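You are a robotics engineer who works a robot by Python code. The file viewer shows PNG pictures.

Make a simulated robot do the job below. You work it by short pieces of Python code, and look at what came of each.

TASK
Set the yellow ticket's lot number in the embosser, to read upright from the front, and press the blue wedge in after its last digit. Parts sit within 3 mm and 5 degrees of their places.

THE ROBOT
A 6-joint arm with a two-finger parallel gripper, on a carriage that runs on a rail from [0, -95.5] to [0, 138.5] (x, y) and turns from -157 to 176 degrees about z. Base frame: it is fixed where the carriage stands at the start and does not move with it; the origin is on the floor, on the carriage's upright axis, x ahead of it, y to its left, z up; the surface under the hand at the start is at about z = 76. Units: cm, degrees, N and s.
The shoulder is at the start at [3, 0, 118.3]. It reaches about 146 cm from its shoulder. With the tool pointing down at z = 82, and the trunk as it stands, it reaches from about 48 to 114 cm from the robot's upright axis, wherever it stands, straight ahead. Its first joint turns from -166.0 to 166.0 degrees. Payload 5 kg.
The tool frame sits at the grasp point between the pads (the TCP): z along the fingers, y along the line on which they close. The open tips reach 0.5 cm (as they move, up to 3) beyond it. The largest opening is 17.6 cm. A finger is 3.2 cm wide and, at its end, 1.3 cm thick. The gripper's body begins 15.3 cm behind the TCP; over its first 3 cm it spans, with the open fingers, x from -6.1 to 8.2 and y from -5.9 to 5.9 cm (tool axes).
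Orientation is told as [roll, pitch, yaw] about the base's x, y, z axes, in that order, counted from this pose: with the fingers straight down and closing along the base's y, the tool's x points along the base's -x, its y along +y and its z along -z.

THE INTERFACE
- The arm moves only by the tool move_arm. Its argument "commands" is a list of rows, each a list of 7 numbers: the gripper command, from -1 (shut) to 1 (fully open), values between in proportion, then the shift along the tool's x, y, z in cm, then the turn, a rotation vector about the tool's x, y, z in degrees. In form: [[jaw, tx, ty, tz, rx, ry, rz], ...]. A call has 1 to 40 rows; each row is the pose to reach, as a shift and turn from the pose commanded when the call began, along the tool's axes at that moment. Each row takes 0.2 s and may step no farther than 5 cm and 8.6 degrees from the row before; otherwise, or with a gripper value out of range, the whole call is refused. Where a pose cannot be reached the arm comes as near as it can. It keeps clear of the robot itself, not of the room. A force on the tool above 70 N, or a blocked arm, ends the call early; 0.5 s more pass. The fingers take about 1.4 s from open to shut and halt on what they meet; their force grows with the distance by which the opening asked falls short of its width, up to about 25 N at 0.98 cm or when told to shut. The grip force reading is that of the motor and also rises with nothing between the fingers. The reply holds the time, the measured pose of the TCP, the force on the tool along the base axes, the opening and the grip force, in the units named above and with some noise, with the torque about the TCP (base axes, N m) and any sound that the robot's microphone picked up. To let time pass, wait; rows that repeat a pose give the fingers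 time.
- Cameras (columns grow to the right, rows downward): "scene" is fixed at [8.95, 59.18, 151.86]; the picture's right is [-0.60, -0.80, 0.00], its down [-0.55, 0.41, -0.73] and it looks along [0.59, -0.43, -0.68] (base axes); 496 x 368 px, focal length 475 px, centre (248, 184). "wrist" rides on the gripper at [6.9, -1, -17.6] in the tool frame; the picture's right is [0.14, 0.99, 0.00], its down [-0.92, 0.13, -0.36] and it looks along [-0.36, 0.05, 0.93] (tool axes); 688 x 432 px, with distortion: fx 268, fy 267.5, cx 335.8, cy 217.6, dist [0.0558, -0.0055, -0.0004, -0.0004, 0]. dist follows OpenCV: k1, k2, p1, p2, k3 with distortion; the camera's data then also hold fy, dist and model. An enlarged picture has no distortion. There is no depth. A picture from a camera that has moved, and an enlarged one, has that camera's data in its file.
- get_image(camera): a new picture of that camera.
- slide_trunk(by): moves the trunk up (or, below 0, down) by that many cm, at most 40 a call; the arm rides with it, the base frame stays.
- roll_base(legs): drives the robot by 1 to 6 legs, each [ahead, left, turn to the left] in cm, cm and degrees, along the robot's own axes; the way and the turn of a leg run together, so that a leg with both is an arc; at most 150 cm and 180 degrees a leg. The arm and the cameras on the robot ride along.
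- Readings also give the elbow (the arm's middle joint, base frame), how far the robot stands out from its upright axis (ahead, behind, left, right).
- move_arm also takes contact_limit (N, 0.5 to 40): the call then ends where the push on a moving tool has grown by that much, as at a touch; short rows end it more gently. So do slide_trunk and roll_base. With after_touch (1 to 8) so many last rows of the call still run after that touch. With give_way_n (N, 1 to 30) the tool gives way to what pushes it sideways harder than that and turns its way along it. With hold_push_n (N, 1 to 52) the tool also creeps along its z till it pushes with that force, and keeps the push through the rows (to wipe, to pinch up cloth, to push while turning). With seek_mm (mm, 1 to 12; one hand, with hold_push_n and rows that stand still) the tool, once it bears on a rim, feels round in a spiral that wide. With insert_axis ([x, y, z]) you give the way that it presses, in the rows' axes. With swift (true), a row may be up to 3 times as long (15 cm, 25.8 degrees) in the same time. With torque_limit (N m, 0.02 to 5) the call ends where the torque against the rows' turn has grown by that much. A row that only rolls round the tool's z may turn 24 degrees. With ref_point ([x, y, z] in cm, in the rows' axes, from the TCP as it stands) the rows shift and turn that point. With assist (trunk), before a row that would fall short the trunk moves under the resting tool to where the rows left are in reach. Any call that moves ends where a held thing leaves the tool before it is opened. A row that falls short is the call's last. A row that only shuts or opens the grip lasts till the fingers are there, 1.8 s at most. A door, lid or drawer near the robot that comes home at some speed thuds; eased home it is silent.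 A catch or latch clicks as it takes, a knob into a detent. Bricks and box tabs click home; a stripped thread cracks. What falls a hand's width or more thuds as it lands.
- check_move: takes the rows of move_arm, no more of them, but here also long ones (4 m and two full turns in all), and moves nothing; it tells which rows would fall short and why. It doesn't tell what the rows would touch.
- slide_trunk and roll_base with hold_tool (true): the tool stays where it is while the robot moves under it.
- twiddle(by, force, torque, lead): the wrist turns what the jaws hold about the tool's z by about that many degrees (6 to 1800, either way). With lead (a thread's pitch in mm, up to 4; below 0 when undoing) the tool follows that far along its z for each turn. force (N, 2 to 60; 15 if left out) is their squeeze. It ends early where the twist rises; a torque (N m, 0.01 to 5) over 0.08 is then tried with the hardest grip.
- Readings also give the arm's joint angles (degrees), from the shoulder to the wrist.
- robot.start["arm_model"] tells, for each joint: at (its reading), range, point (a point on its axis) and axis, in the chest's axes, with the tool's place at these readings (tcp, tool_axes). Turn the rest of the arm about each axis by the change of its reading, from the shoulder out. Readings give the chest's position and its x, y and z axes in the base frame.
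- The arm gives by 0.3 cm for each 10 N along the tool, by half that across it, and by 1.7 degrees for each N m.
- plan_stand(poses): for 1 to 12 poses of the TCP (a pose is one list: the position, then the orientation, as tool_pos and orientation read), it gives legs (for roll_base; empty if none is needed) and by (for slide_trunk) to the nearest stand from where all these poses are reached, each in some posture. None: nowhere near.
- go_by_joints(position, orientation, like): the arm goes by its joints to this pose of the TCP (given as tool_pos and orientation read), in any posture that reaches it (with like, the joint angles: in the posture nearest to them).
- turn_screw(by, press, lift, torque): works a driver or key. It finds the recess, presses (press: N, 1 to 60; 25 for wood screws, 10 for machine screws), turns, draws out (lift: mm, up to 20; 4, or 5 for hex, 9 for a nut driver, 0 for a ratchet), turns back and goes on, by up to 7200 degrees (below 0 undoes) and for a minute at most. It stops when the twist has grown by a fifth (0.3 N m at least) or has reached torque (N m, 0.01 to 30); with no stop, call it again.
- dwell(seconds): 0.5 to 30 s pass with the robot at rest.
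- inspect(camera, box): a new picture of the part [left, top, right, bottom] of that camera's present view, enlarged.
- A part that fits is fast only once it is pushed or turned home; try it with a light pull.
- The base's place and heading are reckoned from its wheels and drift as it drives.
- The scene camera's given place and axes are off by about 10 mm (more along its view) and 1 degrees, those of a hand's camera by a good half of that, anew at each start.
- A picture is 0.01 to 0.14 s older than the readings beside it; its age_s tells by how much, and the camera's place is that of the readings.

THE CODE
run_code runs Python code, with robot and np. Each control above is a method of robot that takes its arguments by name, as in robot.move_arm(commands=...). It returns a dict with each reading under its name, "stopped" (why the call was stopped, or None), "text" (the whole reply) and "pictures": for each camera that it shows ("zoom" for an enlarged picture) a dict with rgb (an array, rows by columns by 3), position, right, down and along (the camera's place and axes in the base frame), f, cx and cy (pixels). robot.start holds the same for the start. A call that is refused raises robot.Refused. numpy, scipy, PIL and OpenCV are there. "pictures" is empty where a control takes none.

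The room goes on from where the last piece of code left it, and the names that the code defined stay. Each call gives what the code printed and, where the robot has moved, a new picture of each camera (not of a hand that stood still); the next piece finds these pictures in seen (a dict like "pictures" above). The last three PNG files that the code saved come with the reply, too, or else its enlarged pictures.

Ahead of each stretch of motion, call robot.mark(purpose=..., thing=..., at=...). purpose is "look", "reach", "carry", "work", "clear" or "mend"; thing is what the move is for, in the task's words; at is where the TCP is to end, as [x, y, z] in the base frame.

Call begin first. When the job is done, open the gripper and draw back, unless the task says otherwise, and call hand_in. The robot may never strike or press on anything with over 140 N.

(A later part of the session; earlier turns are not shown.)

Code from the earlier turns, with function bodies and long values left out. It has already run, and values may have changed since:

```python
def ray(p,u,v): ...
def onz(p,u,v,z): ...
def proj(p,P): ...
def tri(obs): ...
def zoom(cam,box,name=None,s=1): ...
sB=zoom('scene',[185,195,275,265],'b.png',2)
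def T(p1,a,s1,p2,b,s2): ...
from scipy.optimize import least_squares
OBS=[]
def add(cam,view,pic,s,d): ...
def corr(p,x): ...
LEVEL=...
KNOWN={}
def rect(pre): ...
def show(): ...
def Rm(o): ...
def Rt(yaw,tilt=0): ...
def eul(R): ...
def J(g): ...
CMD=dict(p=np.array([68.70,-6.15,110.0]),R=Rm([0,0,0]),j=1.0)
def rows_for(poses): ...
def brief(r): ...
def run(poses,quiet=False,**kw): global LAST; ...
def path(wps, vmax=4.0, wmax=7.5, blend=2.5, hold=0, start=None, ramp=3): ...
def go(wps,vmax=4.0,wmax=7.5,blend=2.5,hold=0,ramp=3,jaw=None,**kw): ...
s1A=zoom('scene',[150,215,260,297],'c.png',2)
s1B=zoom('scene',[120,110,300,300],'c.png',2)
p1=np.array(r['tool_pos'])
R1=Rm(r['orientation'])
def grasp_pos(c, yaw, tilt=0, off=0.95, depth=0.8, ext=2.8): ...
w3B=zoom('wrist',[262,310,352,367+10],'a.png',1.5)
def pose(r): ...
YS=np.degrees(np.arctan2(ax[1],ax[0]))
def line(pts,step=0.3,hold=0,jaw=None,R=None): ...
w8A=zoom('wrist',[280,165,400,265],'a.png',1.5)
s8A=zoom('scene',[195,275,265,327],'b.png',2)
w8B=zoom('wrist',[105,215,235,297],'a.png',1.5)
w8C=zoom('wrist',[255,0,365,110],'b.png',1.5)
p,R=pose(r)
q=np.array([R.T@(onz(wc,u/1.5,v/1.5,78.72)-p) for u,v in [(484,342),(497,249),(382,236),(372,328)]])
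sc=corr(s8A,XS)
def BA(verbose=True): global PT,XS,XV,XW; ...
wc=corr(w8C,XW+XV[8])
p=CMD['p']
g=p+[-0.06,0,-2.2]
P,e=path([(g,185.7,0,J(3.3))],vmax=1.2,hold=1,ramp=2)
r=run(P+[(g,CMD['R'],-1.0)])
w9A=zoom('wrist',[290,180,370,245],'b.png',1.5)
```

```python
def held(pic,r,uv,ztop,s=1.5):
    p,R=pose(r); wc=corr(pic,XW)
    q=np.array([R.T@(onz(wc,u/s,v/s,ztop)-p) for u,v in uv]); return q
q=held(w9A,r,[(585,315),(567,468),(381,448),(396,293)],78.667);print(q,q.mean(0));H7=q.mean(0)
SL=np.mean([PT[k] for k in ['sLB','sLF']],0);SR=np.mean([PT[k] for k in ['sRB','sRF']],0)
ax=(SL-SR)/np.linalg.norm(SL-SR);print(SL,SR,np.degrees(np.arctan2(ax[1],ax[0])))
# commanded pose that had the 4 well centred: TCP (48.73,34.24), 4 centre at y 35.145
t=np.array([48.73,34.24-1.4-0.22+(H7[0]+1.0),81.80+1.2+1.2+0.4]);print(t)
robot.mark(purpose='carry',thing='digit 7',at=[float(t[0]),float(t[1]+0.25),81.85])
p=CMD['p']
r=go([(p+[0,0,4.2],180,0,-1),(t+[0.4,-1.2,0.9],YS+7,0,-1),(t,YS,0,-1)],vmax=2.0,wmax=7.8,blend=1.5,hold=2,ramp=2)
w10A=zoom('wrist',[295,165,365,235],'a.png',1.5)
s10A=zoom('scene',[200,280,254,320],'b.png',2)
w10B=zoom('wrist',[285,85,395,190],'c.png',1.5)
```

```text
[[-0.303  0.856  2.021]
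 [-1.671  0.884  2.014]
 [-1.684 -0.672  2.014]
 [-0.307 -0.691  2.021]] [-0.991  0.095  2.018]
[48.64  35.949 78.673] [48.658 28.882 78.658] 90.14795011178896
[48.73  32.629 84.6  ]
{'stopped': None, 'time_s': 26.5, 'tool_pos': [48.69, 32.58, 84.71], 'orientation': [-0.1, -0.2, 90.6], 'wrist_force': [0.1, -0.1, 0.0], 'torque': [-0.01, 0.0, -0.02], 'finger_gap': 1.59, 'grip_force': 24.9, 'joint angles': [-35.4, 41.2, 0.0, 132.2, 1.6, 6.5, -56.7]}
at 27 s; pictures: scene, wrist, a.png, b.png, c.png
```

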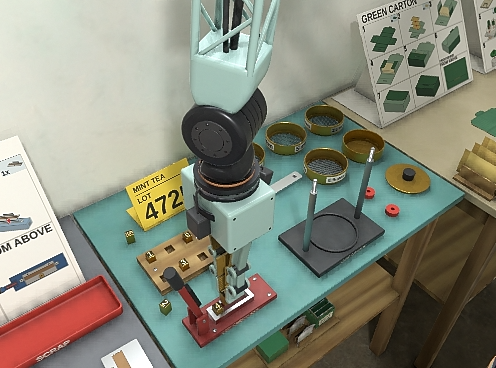

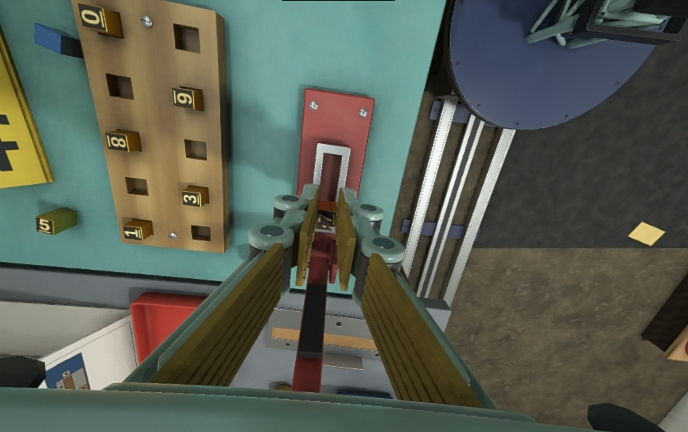

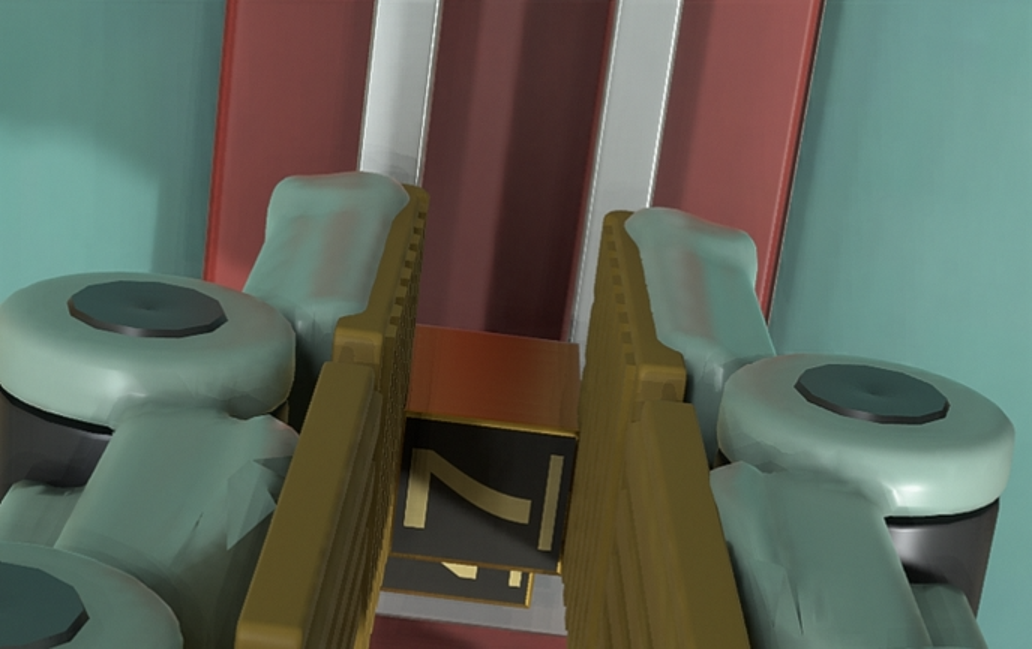

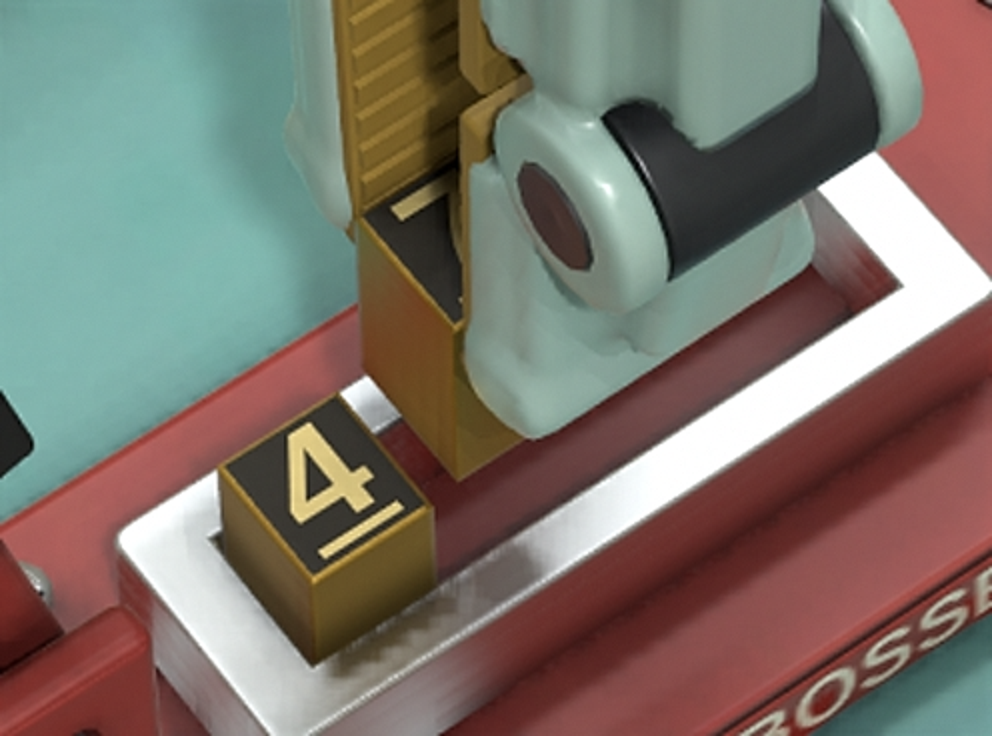

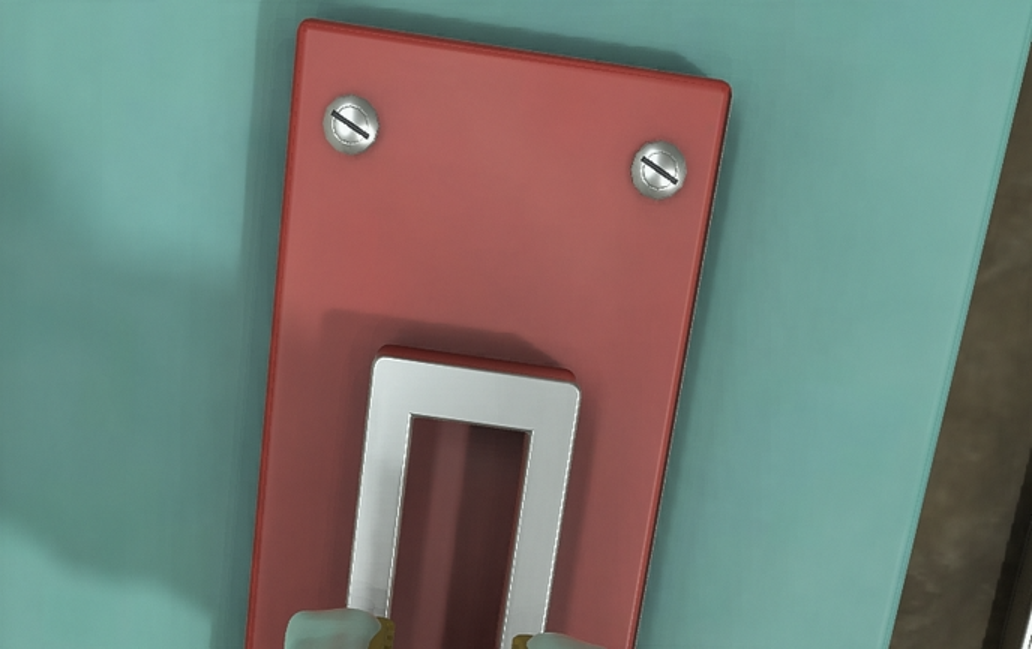

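```python
def locate(obs):
    # obs: [(pic,scale,{name:(u,v)})] -> per-view correction
    def f(x):
        r=[x/np.array([.1,.1,.1,.1,.1,.1])]
        for pic,s,d in obs:
            c=corr(pic,XW+x)
            for n,(u,v) in d.items(): r.append((proj(c,PT[n])-[(u+.5)/s-.5,(v+.5)/s-.5])/0.8)
        return np.concatenate(r)
    s=least_squares(f,np.zeros(6));print('loc',s.x,'cost',round(s.cost,2));return s.x
def tool_of(pic,r,x):
    p,R=pose(r);c0=corr(pic,XW);c1=corr(pic,XW+x)
    A=np.array([c0['right'],c0['down'],c0['along']]).T;B=np.array([c1['right'],c1['down'],c1['along']]).T
    D=B@A.T
    return c1['position']+D@(p-c0['position']),D@R
x=locate([(w10B,1.5,dict(cRB=(351,125),cRF=(659,170),sRB=(410,413),sRF=(533,431))),(w10A,1.5,dict(p4a=(529,607)))])
p,R=tool_of(w10A,r,x);print(p,eul(R))
print('7 top',p+R@H7,'bottom',p+R@(H7+[0,0,2.4]))
sc=corr(s10A,XS);zt=(p+R@H7)[2]
print('scene top',[onz(sc,u/2,v/2,zt) for u,v in [(359,214),(457,328)]],'bot',[onz(sc,u/2,v/2,zt-2.4) for u,v in [(364,368),(459,481)]])
wc=corr(w10A,XW+x)
print('walls',[onz(wc,u/1.5,v/1.5,78.67) for u,v in [(440,0),(421,180),(616,0),(572,335)]],'bot',[onz(wc,u/1.5,v/1.5,zt-2.4) for u,v in [(416,323),(579,343)]])
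```

```text
loc [ 0.062 -0.03  -0.048  0.015  0.027  0.006] cost 1.86
[48.627 32.52  84.742] [-0.075 -0.182 90.604]
7 top [48.524 33.516 82.727] bottom [48.528 33.524 80.327]
scene top [array([49.255, 34.226, 82.727]), array([47.68 , 34.213, 82.727])] bot [array([49.206, 34.294, 80.327]), array([47.643, 34.287, 80.327])]
walls [array([49.517, 30.017, 78.67 ]), array([49.493, 31.841, 78.67 ]), array([47.81 , 29.784, 78.67 ]), array([47.762, 33.263, 78.67 ])] bot [array([49.352, 32.795, 80.327]), array([47.775, 32.785, 80.327])]
at 27 s; pictures: none, as the robot has not moved
```

```python
p=CMD['p'].copy()
r=run(line([p+[0.12,0.02,-0.4],p+[0.12,0.03,-1.4],p+[0.12,0.03,-2.55]],step=0.35,hold=2),contact_limit=3.5)
w11A=zoom('wrist',[295,165,365,235],'a.png',1.5)
s11A=zoom('scene',[200,280,254,320],'b.png',2)
w11B=zoom('wrist',[285,75,395,190],'c.png',1.5)
```

```text
time_s: 28.4
tool_pos: [48.78, 32.67, 83.1]
orientation: [0.0, -0.2, 90.1]
wrist_force: [-1.6, 0.0, 0.9]
torque: [0.0, 0.06, 0.0]
finger_gap: 1.59
grip_force: 24.7
joint angles: [-35.4, 42.8, 0.0, 132.0, 1.5, 5.2, -56.2]
elbow: [41.53, 27.58, 163.02]
joints allow a turn about the tool's z of: [230.0, -120.0]
trunk travel left (down, up): [-15.0, 20.0]
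robot x, y, heading: [0.03, 0.23, 0.0]
stands out: [55.3, 24.7, 161.6, 118.5]
chest position: [0.05, 0.02, 118.31]
chest axes: [[1.0, 0.0, 0.0001], [0.0, 1.0, 0.0001], [-0.0001, -0.0001, 1.0]]
stopped in row 7: the force on the tool changed by as much as was asked; the commanded pose now lies on the row's line, as far along as the tool got
at 28 s; pictures: scene, wrist, a.png, b.png, c.png
```

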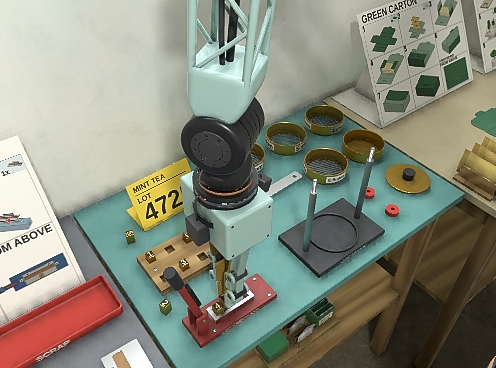

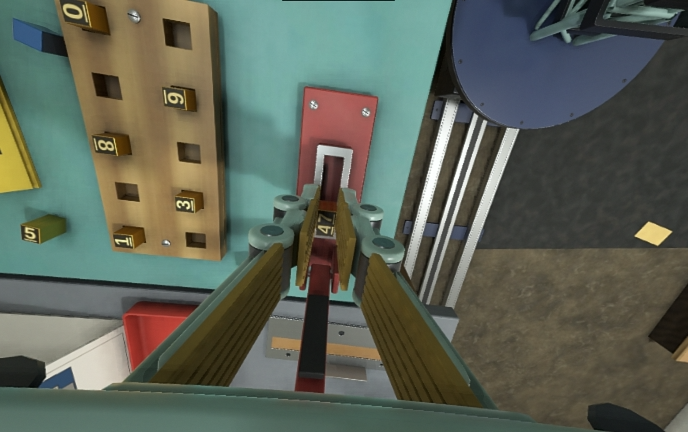

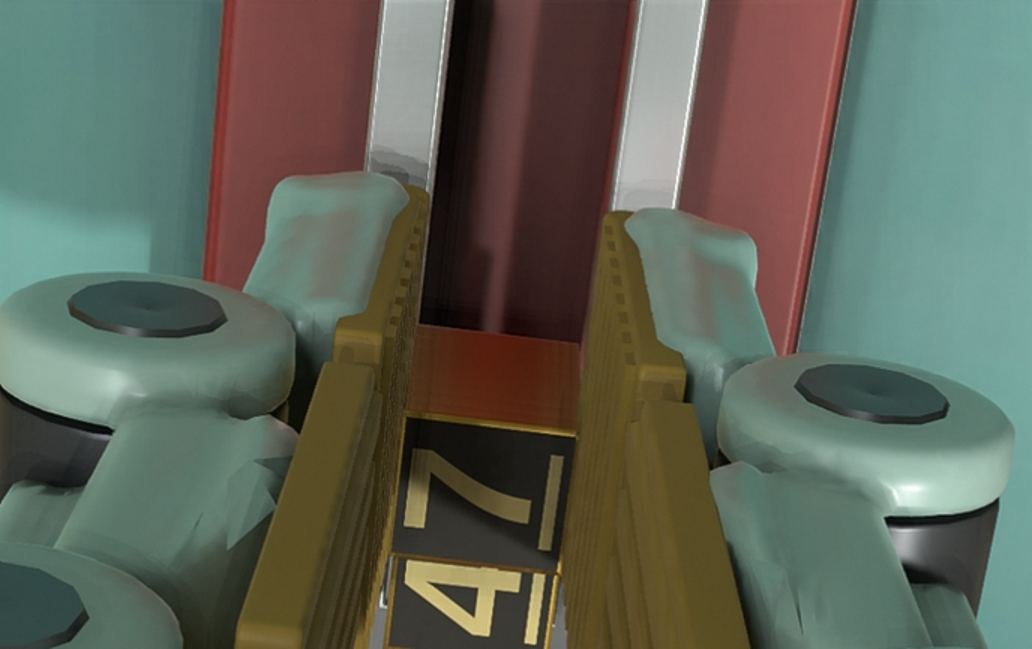

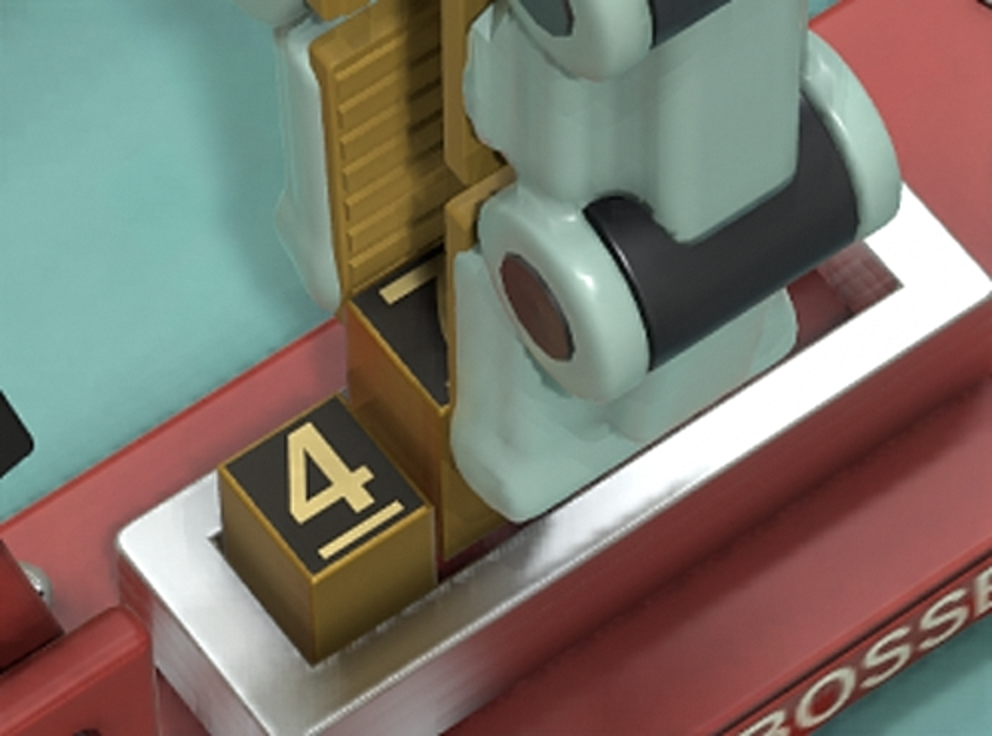

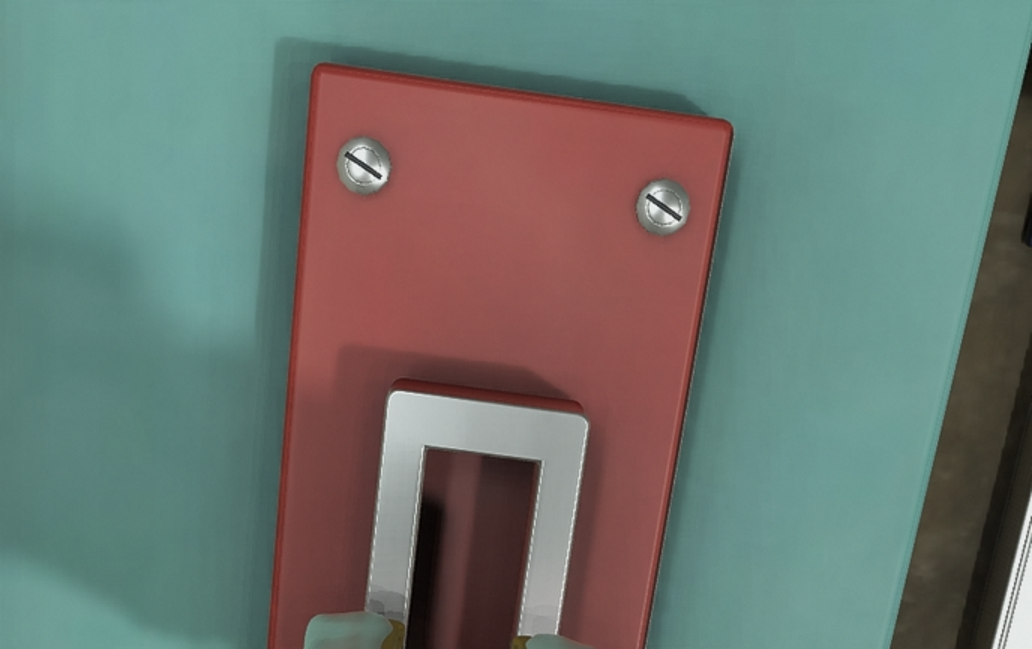

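```python
x=locate([(w11B,1.5,dict(cRB=(364,166),cRF=(663,207),sRB=(423,445),sRF=(543,461)))])
p,R=tool_of(w11A,r,x);print(p,eul(R))
print('7 top',p+R@H7,'bottom',p+R@(H7+[0,0,2.4]))
sc=corr(s11A,XS);zt=(p+R@H7)[2]
print('scene top',[onz(sc,u/2,v/2,zt) for u,v in [(346,297),(441,413)]],'bot',[onz(sc,u/2,v/2,zt-2.4) for u,v in [(443,563)]])
wc=corr(w11A,XW+x)
print('walls',[onz(wc,u/1.5,v/1.5,78.67) for u,v in [(451,0),(433,190),(420,320),(636,0),(612,205)]],'bot',[onz(wc,u/1.5,v/1.5,zt-2.4) for u,v in [(416,323),(579,343)]])
```

```text
loc [-0.04  -0.039 -0.008  0.023 -0.017  0.003] cost 1.57
[48.832 32.63  83.091] [-0.017 -0.179 90.091]
7 top [48.736 33.627 81.076] bottom [48.737 33.634 78.676]
scene top [array([49.531, 34.249, 81.076]), array([47.939, 34.263, 81.076])] bot [array([47.895, 34.344, 78.676])]
walls [array([49.503, 29.774, 78.67 ]), array([49.471, 31.583, 78.67 ]), array([49.454, 32.884, 78.67 ]), array([47.816, 29.556, 78.67 ]), array([47.77 , 31.512, 78.67 ])] bot [array([49.489, 32.917, 78.676]), array([47.9  , 32.918, 78.676])]
at 28 s; pictures: none, as the robot has not moved
```

```python
CMD['p']=np.array([48.85,32.655,83.05]);p=CMD['p'].copy()
r=run(line([p+[-0.05,0,0.03],p+[-0.10,0,0.03],p+[-0.10,0,-0.2],p+[-0.10,0,-1.0]],step=0.2,hold=2),contact_limit=3.5)
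w12A=zoom('wrist',[295,165,365,245],'a.png',1.5)
s12A=zoom('scene',[200,280,254,320],'b.png',2)
```

```text
{'stopped': None, 'time_s': 30.5, 'tool_pos': [48.72, 32.66, 82.27], 'orientation': [0.0, -0.2, 90.1], 'wrist_force': [-0.3, 0.3, -0.5], 'torque': [0.0, 0.02, 0.0], 'finger_gap': 1.59, 'grip_force': 24.8, 'joint angles': [-35.4, 43.7, 0.0, 132.1, 1.7, 4.1, -56.4]}
at 31 s; pictures: scene, wrist, a.png, b.png
```

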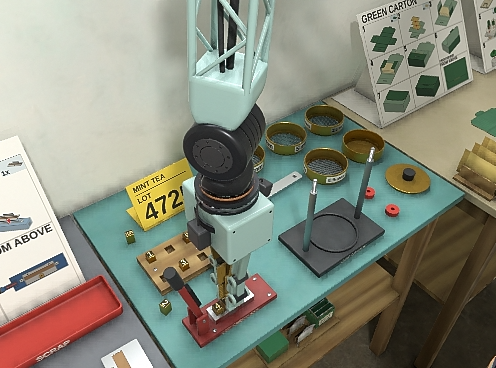

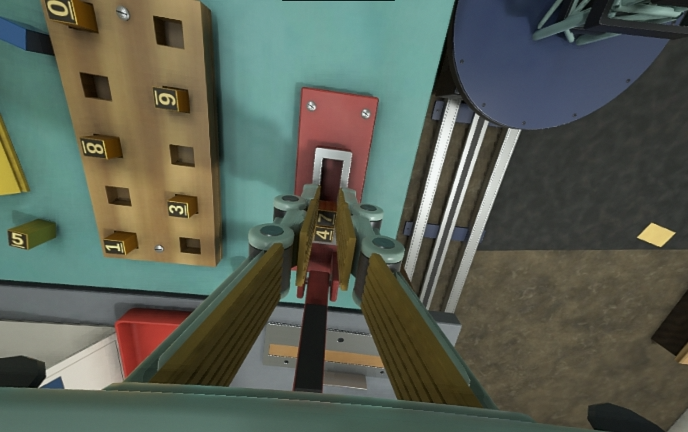

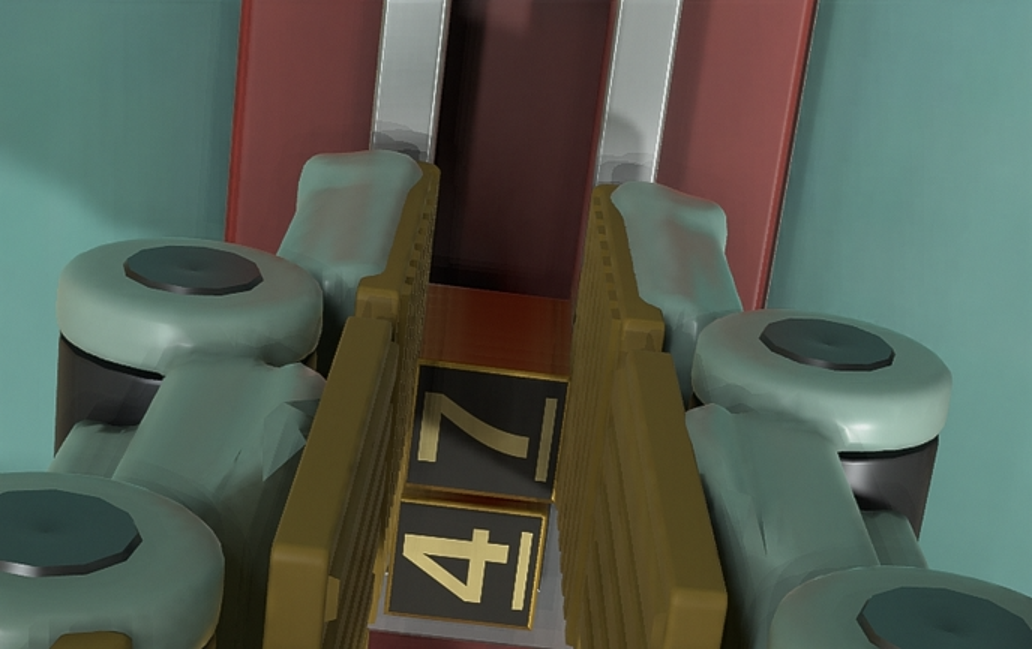

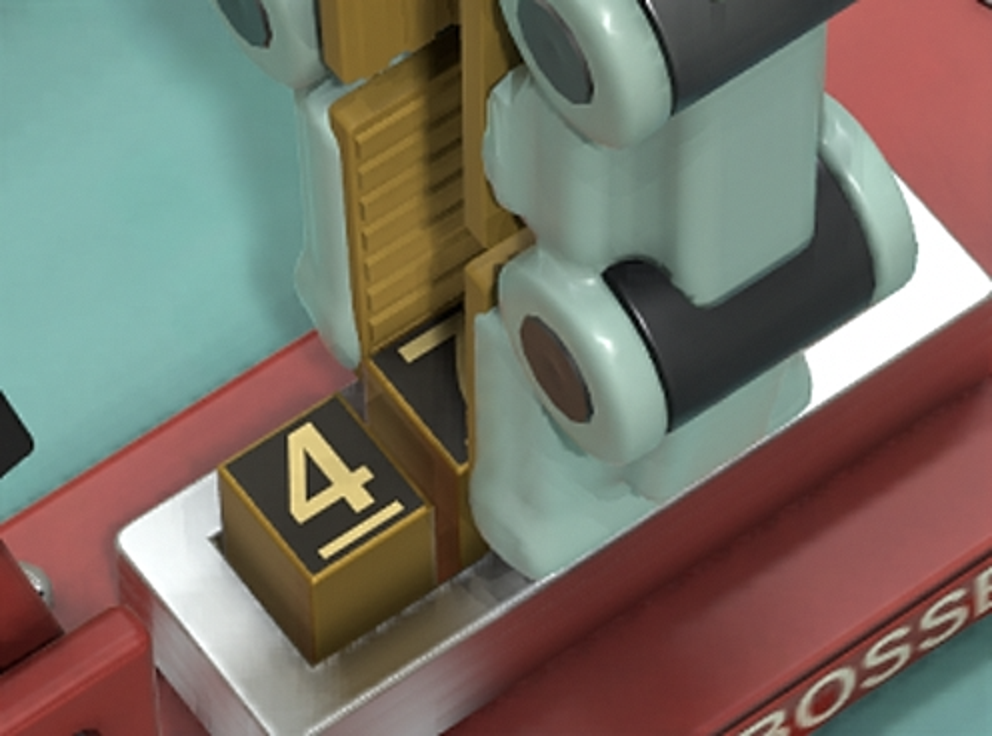

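```python
sc=corr(s12A,XS)
print([onz(sc,u/2,v/2,80.25) for u,v in [(368,363),(462,467)]],[onz(sc,u/2,v/2,79.87) for u,v in [(337,394),(433,504)]])
p=CMD['p'].copy()
r=run(line([p+[0,0.2,-0.22],p+[0,0.5,-0.26]],step=0.06,hold=2),contact_limit=3)
w13A=zoom('wrist',[295,165,365,245],'a.png',1.5)
s13A=zoom('scene',[200,280,254,320],'b.png',2)
```

```text
[array([49.273, 34.205, 80.25 ]), array([47.793, 34.148, 80.25 ])] [array([49.381, 34.504, 79.87 ]), array([47.834, 34.466, 79.87 ])]
time_s: 33.0
tool_pos: [48.74, 32.9, 82.0]
orientation: [0.1, -0.1, 90.1]
wrist_force: [-0.8, -2.4, -0.3]
torque: [-0.06, 0.04, 0.04]
finger_gap: 1.59
grip_force: 24.2
joint angles: [-35.7, 44.1, 0.0, 131.7, 1.2, 4.3, -55.6]
elbow: [42.14, 28.3, 161.98]
joints allow a turn about the tool's z of: [230.0, -120.0]
trunk travel left (down, up): [-15.0, 20.0]
robot x, y, heading: [0.03, 0.23, 0.0]
stands out: [55.3, 24.7, 161.6, 118.6]
chest position: [0.06, 0.03, 118.31]
chest axes: [[1.0, 0.0001, 0.0], [-0.0001, 1.0, 0.0], [0.0, 0.0, 1.0]]
stopped in row 10: the force on the tool changed by as much as was asked; the commanded pose now lies on the row's line, as far along as the tool got
at 33 s; pictures: scene, wrist, a.png, b.png
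```

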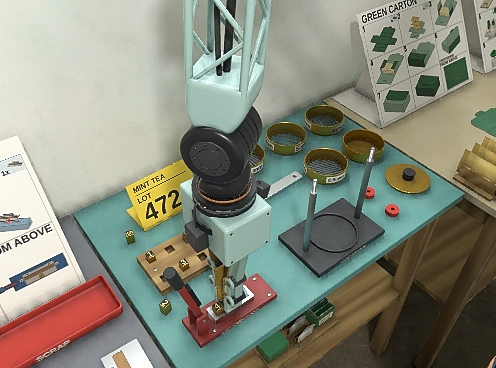

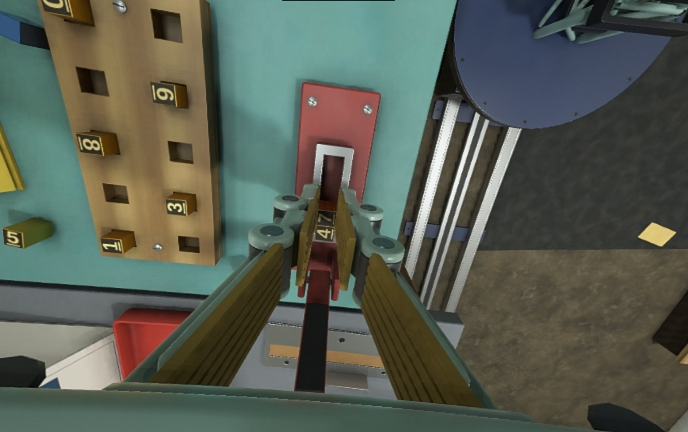

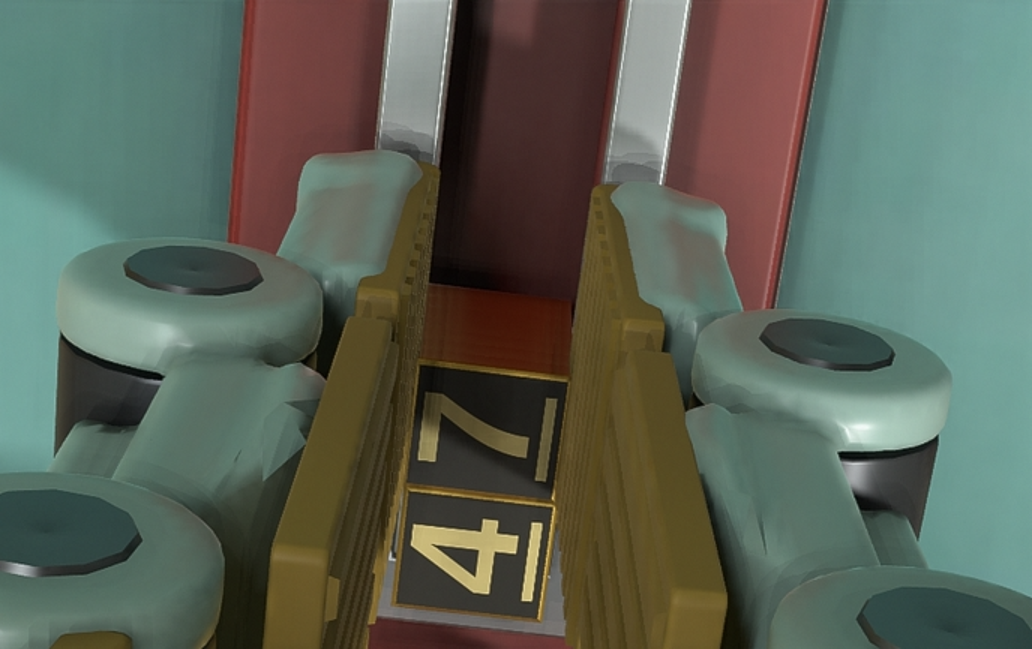

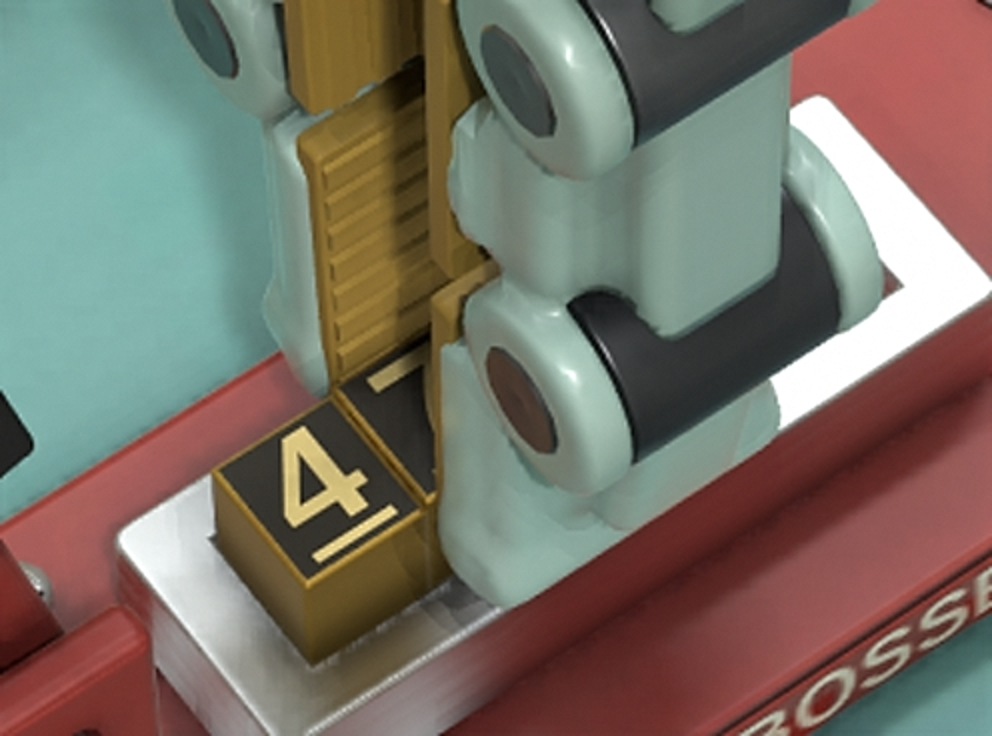

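```python
sc=corr(s1B,XS)
for nm,(u,v) in dict(FL=(385,396),FR=(650,282)).items(): print(nm,R1.T@(onz(sc,u/2,v/2,87.05+15.3)-p1))
for nm,(u,v) in dict(camlow=(583,360),camR=(636,300),camL=(543,315)).items(): print(nm,[R1.T@(onz(sc,u/2,v/2,87.05+h)-p1) for h in (16.5,17.5)])
# lever outline
sc=corr(s1A,XS);xl=48.65
def onx(c,u,v,x):
    o,d=ray(c,u/2,v/2);return o+d*(x-o[0])/d[0]
kt=onx(sc,176,517,xl);print('knob top',kt,'pad',PT['padLF'],PT['padTF'])
dl=PT['padTF']-PT['padLF'];dl[0]=0;dl/=np.linalg.norm(dl);print(dl)
nl=np.array([0,-dl[2],dl[1]])
OB=[]
for s in np.linspace(0,4.2,8):
    for a in np.linspace(0,2*np.pi,16,endpoint=False): OB.append(kt-dl*s+1.2*(np.cos(a)*np.array([1,0,0])+np.sin(a)*nl))
for s in np.linspace(4.2,16,24):
    for a in (-.9,0,.9):
        for b in (-.6,1.35 if 5.5<s<12.5 else .6): OB.append(kt-dl*s+np.array([a,0,0])+b*nl)
for z in np.linspace(77,83,6):
    for xx in (47,50.3):
        for yy in (38.3,41): OB.append([xx,yy,z])
for z in np.linspace(78,96.4,20):
    for a in np.linspace(0,2*np.pi,8,endpoint=False): OB.append([50.2+.7*np.cos(a),12.8+.7*np.sin(a),z])
OB=np.array(OB)
def clear(p,R,j,ob=None):
    g=max((j+1)/2*17.6,1.6)/2
    B=[(-1.6,1.6,-g-1.3,g+1.3,-.5,2.9),(-1.95,1.95,-g-3.05,g+3.05,-8,-.4),(-1.9,1.9,-max(g+3.1,5.4),max(g+3.1,5.4),-15.3,-8),(-3.6,3.6,-5.9,5.9,-24,-15.3),(-6.1,-3.6,-2.5,2.5,-22,-15.3),(3.6,8.8,-2.8,.8,-21,-16.3)]
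    q=((OB if ob is None else ob)-p)@R;out=[]
    for b in B:
        lo=np.array(b[0::2]);hi=np.array(b[1::2]);out.append(np.linalg.norm(np.maximum(0,np.maximum(lo-q,q-hi)),axis=1).min())
    return np.array(out)
c2=rect('d2')[0];g=grasp_pos(c2,17.4,off=1.0,depth=0.78);print(g,clear(g,Rt(17.4),J(3.2)))
CMD['p']=np.array([48.75,32.93,81.97]);p=CMD['p']
P,e=path([(p+[0,0,2.0],YS,0,J(3.2)),(p+[2.5,-0.5,3.6],YS-16,0,J(3.2)),((56,35,86),28,0,J(3.2)),(g+[0.5,-0.3,4.3],17.4,0,J(3.2)),(g+[0,0,2.0],17.4,0,J(3.2))],vmax=2.2,wmax=7.8,blend=1.2,hold=1,ramp=2,start=(p,YS,0,J(3.0)))
for q in P: print(q[0],clear(*q))
```

```text
FL [  3.299   5.515 -15.319]
FR [  3.314  -6.232 -15.278]
camlow [array([  6.668,  -1.068, -16.496]), array([  7.533,  -0.555, -17.498])]
camR [array([  4.978,  -4.492, -16.484]), array([  5.879,  -3.908, -17.486])]
camL [array([  3.787,  -1.056, -16.496]), array([  4.712,  -0.543, -17.498])]
knob top [48.65  42.957 95.681] pad [47.901 38.617 84.579] [47.899 40.118 89.864]
[0.    0.273 0.962]
[54.518 41.614 80.69 ] [2.609 2.259 2.108 0.548 7.646 1.477]
[48.75  32.93  82.516] [ 3.475  3.384  5.054  5.575  3.31  10.907]
[48.979 32.884 83.888] [ 3.538  3.411  5.451  6.189  4.243 11.213]
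[50.063 32.667 84.81 ] [ 3.621  3.446  5.606  6.657  4.938 11.194]
[51.209 32.529 85.477] [ 3.413  3.013  5.318  6.628  5.721 11.251]
[52.061 32.869 85.643] [ 2.815  2.217  4.263  5.946  6.315 11.63 ]
[52.856 33.299 85.715] [ 2.313  1.448  3.352  5.625  7.123 12.206]
[53.651 33.729 85.787] [ 2.584  1.753  2.99   5.809  7.946 12.197]
[54.447 34.16  85.859] [ 2.957  2.111  3.316  6.188  8.695 11.625]
[55.242 34.59  85.931] [ 3.     2.129  3.532  6.366  9.609 11.081]
[55.848 35.307 85.934] [ 3.012  2.413  3.157  6.093 10.27  10.336]
[55.653 37.233 85.643] [2.855 2.314 2.008 5.086 9.753 8.552]
[55.321 39.365 85.302] [2.552 2.116 1.91  4.768 9.355 6.758]
[54.965 41.144 84.622] [2.886 2.57  2.369 4.215 9.016 5.217]
[54.633 41.545 83.219] [2.698 2.428 2.197 2.818 8.25  3.721]
[54.518 41.614 82.69 ] [2.609 2.26  2.108 2.284 7.995 3.19 ]
[54.518 41.614 82.69 ] [2.609 2.26  2.108 2.284 7.995 3.19 ]
at 33 s; pictures: none, as the robot has not moved
```

```python
robot.mark(purpose='clear',thing='digit 7',at=[48.75,32.93,84.0])
r=run([(CMD['p'],CMD['R'],J(3.0))],quiet=True)
P,e=path([(p+[0,0,2.0],YS,0,J(3.2)),(p+[3,-0.8,3.4],YS-16,0,J(3.2)),((56.3,34.3,85.6),26,0,J(3.2)),(g+[0.7,-0.3,4.0],17.4,0,J(3.2)),(g+[0,0,2.0],17.4,0,J(3.2))],vmax=2.2,wmax=7.8,blend=1.2,hold=1,ramp=2,start=(p,YS,0,J(3.0)))
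print(min(clear(*q).min() for q in P))
robot.mark(purpose='reach',thing='digit 2',at=list(map(float,g)))
r=run(P);CMD['yaw']=17.4
w14A=zoom('wrist',[280,165,400,265],'a.png',1.5)
s14A=zoom('scene',[110,170,250,335],'b.png',2)
w14B=zoom('wrist',[150,0,500,220],'c.png',1.5)
```

```text
1.9785682479204802
{'stopped': None, 'time_s': 37.3, 'tool_pos': [54.62, 41.66, 82.77], 'orientation': [-0.2, -0.2, 17.4], 'wrist_force': [0.3, 0.7, 0.2], 'torque': [0.03, -0.01, 0.03], 'finger_gap': 3.16, 'grip_force': 0.2, 'joint angles': [-39.0, 45.8, 0.0, 119.2, -0.8, 15.0, 22.4]}
at 37 s; pictures: scene, wrist, a.png, b.png, c.png
```

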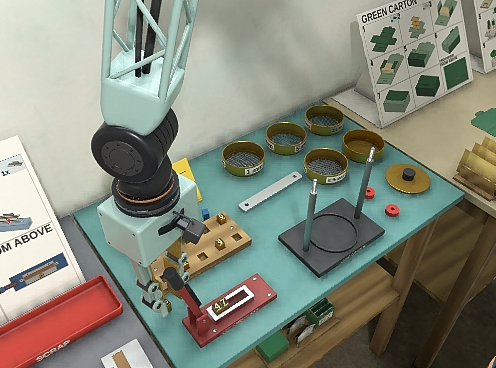

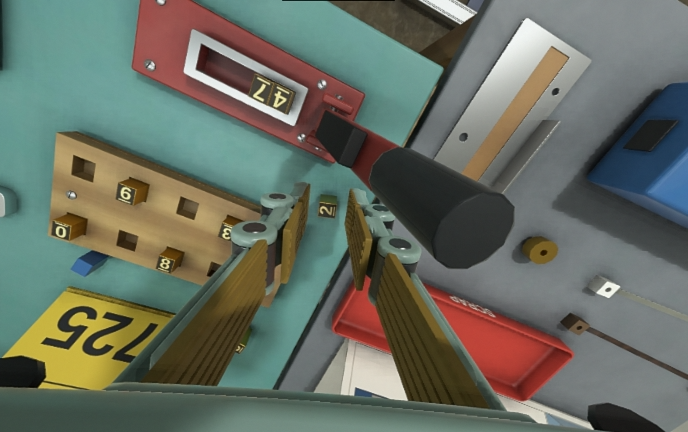

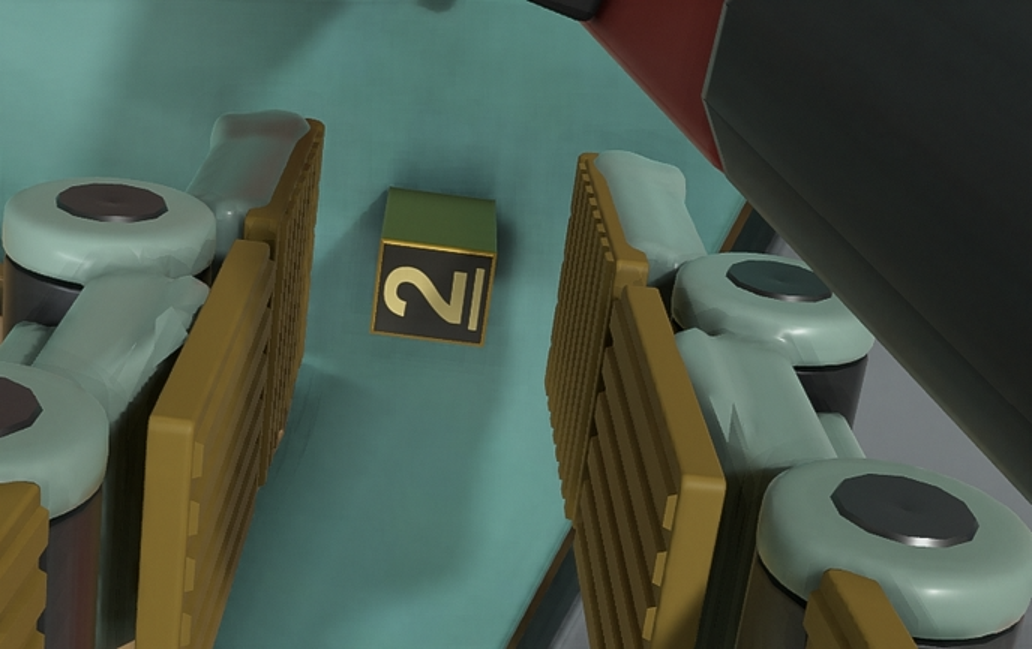

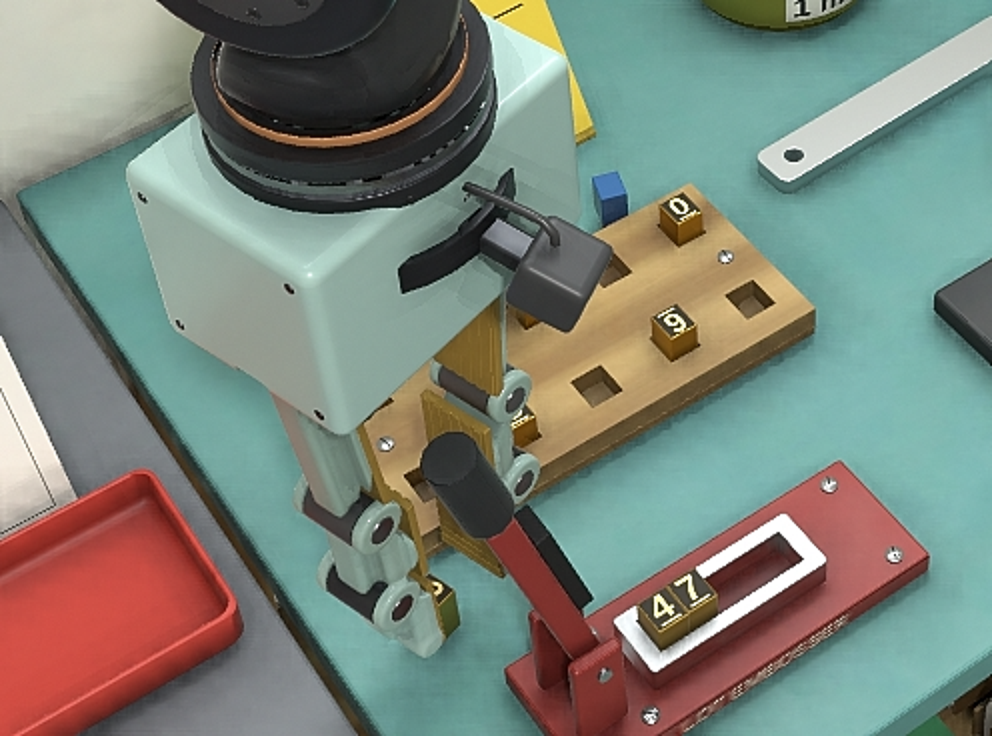

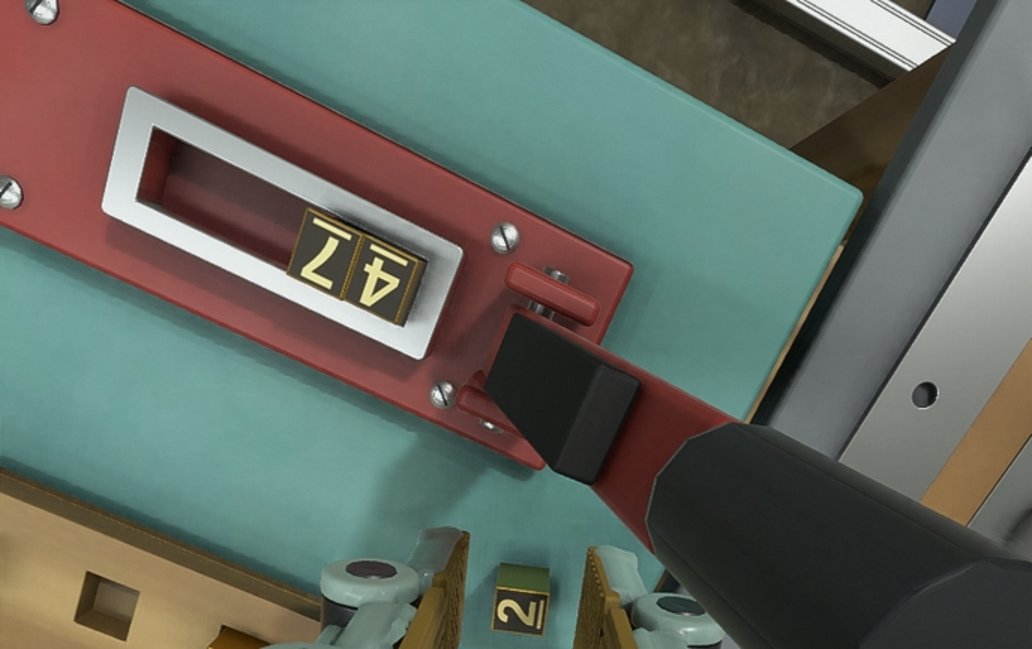

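```python
p,R=pose(r)
K,e=tri([(corr(seen['wrist'],XW),474,230),(corr(s14A,XS),449/2,458/2)]);print(K,e,R.T@(K-p))
wc=corr(seen['wrist'],XW)
for u,v in [(436,255),(462,268),(440,215),(490,258)]:
    o,d=ray(wc,u,v);Q=o+d*((K-o)@dl)/(d@dl);print(R.T@(Q-p))
q=held(w14A,r,[(497,253),(484,346),(371,333),(383,240)],78.67);print(q,q.mean(0))
```

```text
[48.603 42.935 95.657] [0.037, 0.037] [  5.315   2.971 -12.916]
[  4.698   2.217 -13.063]
[  4.295   3.057 -12.803]
[  5.713   1.97  -13.219]
[  4.573   3.736 -12.646]
[[-0.16   0.791  4.098]
 [-1.542  0.79   4.103]
 [-1.548 -0.794  4.108]
 [-0.171 -0.773  4.103]] [-0.855  0.003  4.103]
at 37 s; pictures: none, as the robot has not moved
```

```python
p=CMD['p'].copy();g=p+CMD['R']@np.array([0.11,0,2.08])
robot.mark(purpose='reach',thing='digit 2',at=list(map(float,g)))
r=run(line([g],step=0.45,hold=1),contact_limit=4)
if not r['stopped']:
    r=run([(CMD['p'],CMD['R'],-1.0)])
w15A=zoom('wrist',[290,180,370,245],'a.png',1.5)
s15A=zoom('scene',[120,230,220,325],'b.png',2)
```

```text
{'stopped': None, 'time_s': 38.7, 'tool_pos': [54.43, 41.55, 80.71], 'orientation': [-0.1, -0.2, 17.4], 'wrist_force': [-0.5, -0.4, 0.2], 'torque': [0.01, 0.03, -0.01], 'finger_gap': 3.16, 'grip_force': 0.0, 'joint angles': [-39.0, 47.7, 0.0, 119.3, -0.6, 13.0, 22.1]}
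{'stopped': None, 'time_s': 39.5, 'tool_pos': [54.42, 41.54, 80.74], 'orientation': [-0.1, -0.2, 17.4], 'wrist_force': [0.3, 0.1, 0.3], 'torque': [-0.01, -0.02, 0.0], 'finger_gap': 1.6, 'grip_force': 25.0, 'joint angles': [-39.0, 47.7, 0.0, 119.3, -0.6, 13.0, 22.2]}
at 40 s; pictures: scene, wrist, a.png, b.png
```

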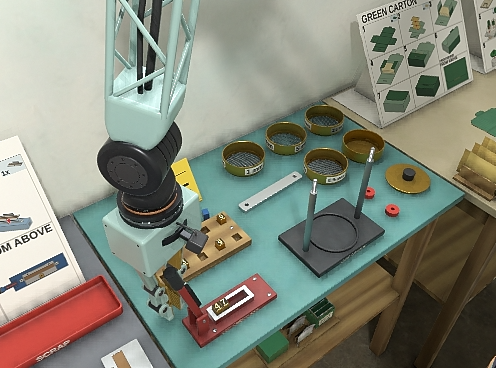

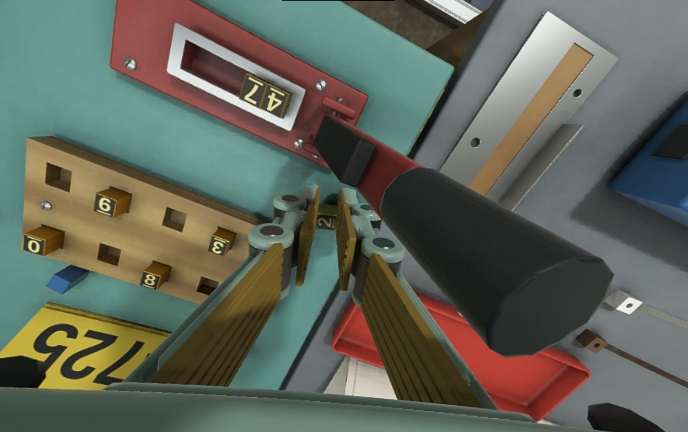

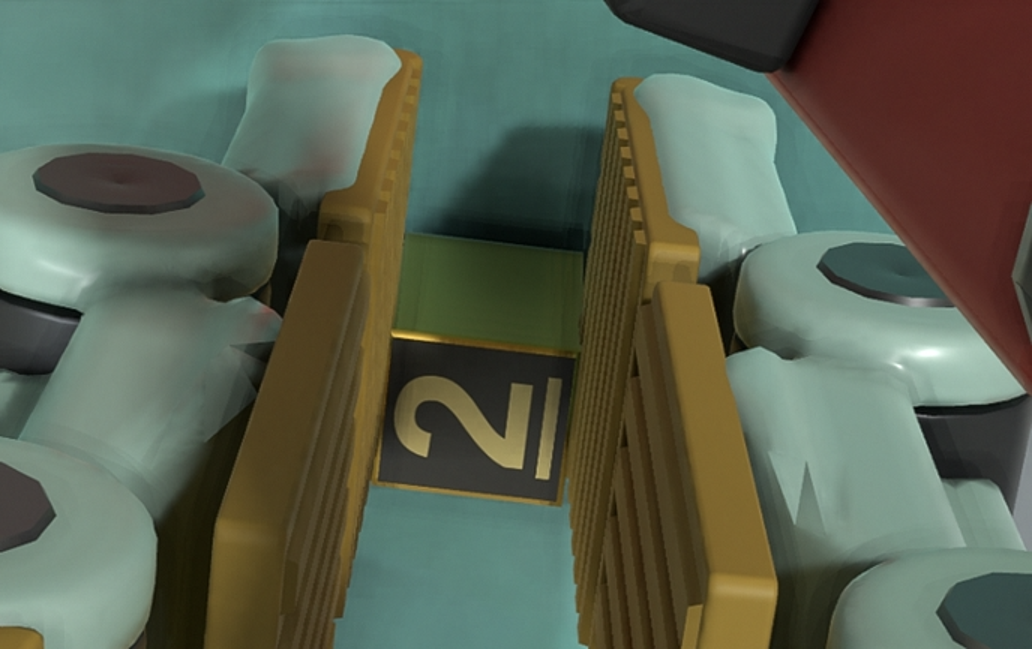

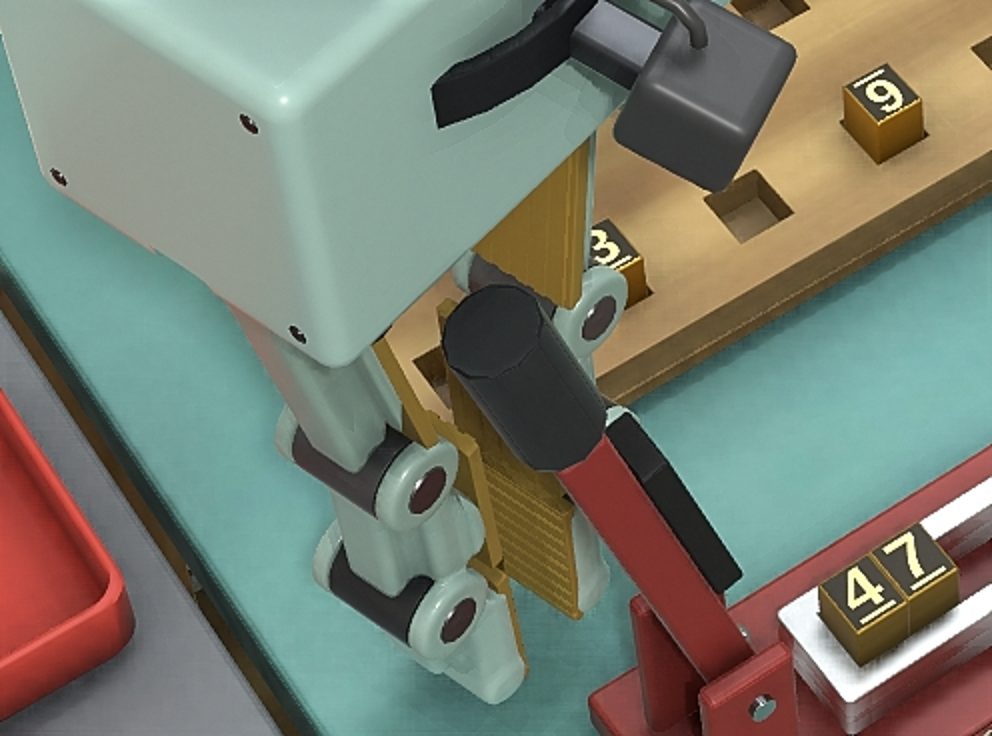

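```python
q=held(w15A,r,[(580,351),(561,506),(374,484),(391,330)],78.67);H2=q.mean(0);print(q,H2)
sc=corr(s15A,XS);print([onz(sc,u/2,v/2,79.87)[:2] for u,v in [(919,525),(959,570),(818,584),(860,632)]])
yc=33.1-0.7-0.3
t=np.array([48.75,yc+H2[0],78.67+0.35+2.4+H2[2]]);print(t)
p=CMD['p'].copy()
P,e=path([(p+[0.15,0,3.4],17.4,0,-1),((56.0,35.0,85.6),24,0,-1),((52,30.4,85.4),74,0,-1),(t+[0,-0.15,1.3],YS,0,-1),(t,YS,0,-1)],vmax=2.2,wmax=7.8,blend=1.2,hold=2,ramp=2)
for q in P: print(q[0],clear(*q).min())
```

```text
[[-0.532  0.79   2.07 ]
 [-1.937  0.813  2.075]
 [-1.936 -0.762  2.078]
 [-0.546 -0.764  2.073]] [-1.238  0.019  2.074]
[array([49.337, 33.188]), array([47.817, 33.152]), array([49.424, 35.908]), array([47.834, 35.852])]
[48.75  30.862 83.494]
[54.437 41.581 81.151] 0.8520698819443933
[54.508 41.581 82.774] 2.0887330740333336
[54.759 40.678 84.206] 1.9927478752219714
[55.205 38.639 84.721] 1.6980875429597615
[55.655 36.58  85.218] 2.2669253938621474
[55.801 34.906 85.565] 3.0685874600027248
[55.243 34.129 85.562] 3.1193588902487925
[54.628 33.422 85.531] 3.4530071492835095
[54.014 32.716 85.501] 3.444151893307879
[53.4   32.009 85.47 ] 3.362715764750509
[52.785 31.303 85.439] 3.923718711502978
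[52.135 30.63  85.399] 4.893870962684219
[50.892 30.506 85.194] 5.3619098548359885
[49.38  30.655 84.88 ] 5.69182642543135
[48.75  30.8   84.032] 5.523503080573711
[48.75  30.862 83.494] 5.452229430725553
[48.75  30.862 83.494] 5.452229430725553
[48.75  30.862 83.494] 5.452229430725553
at 40 s; pictures: none, as the robot has not moved
```

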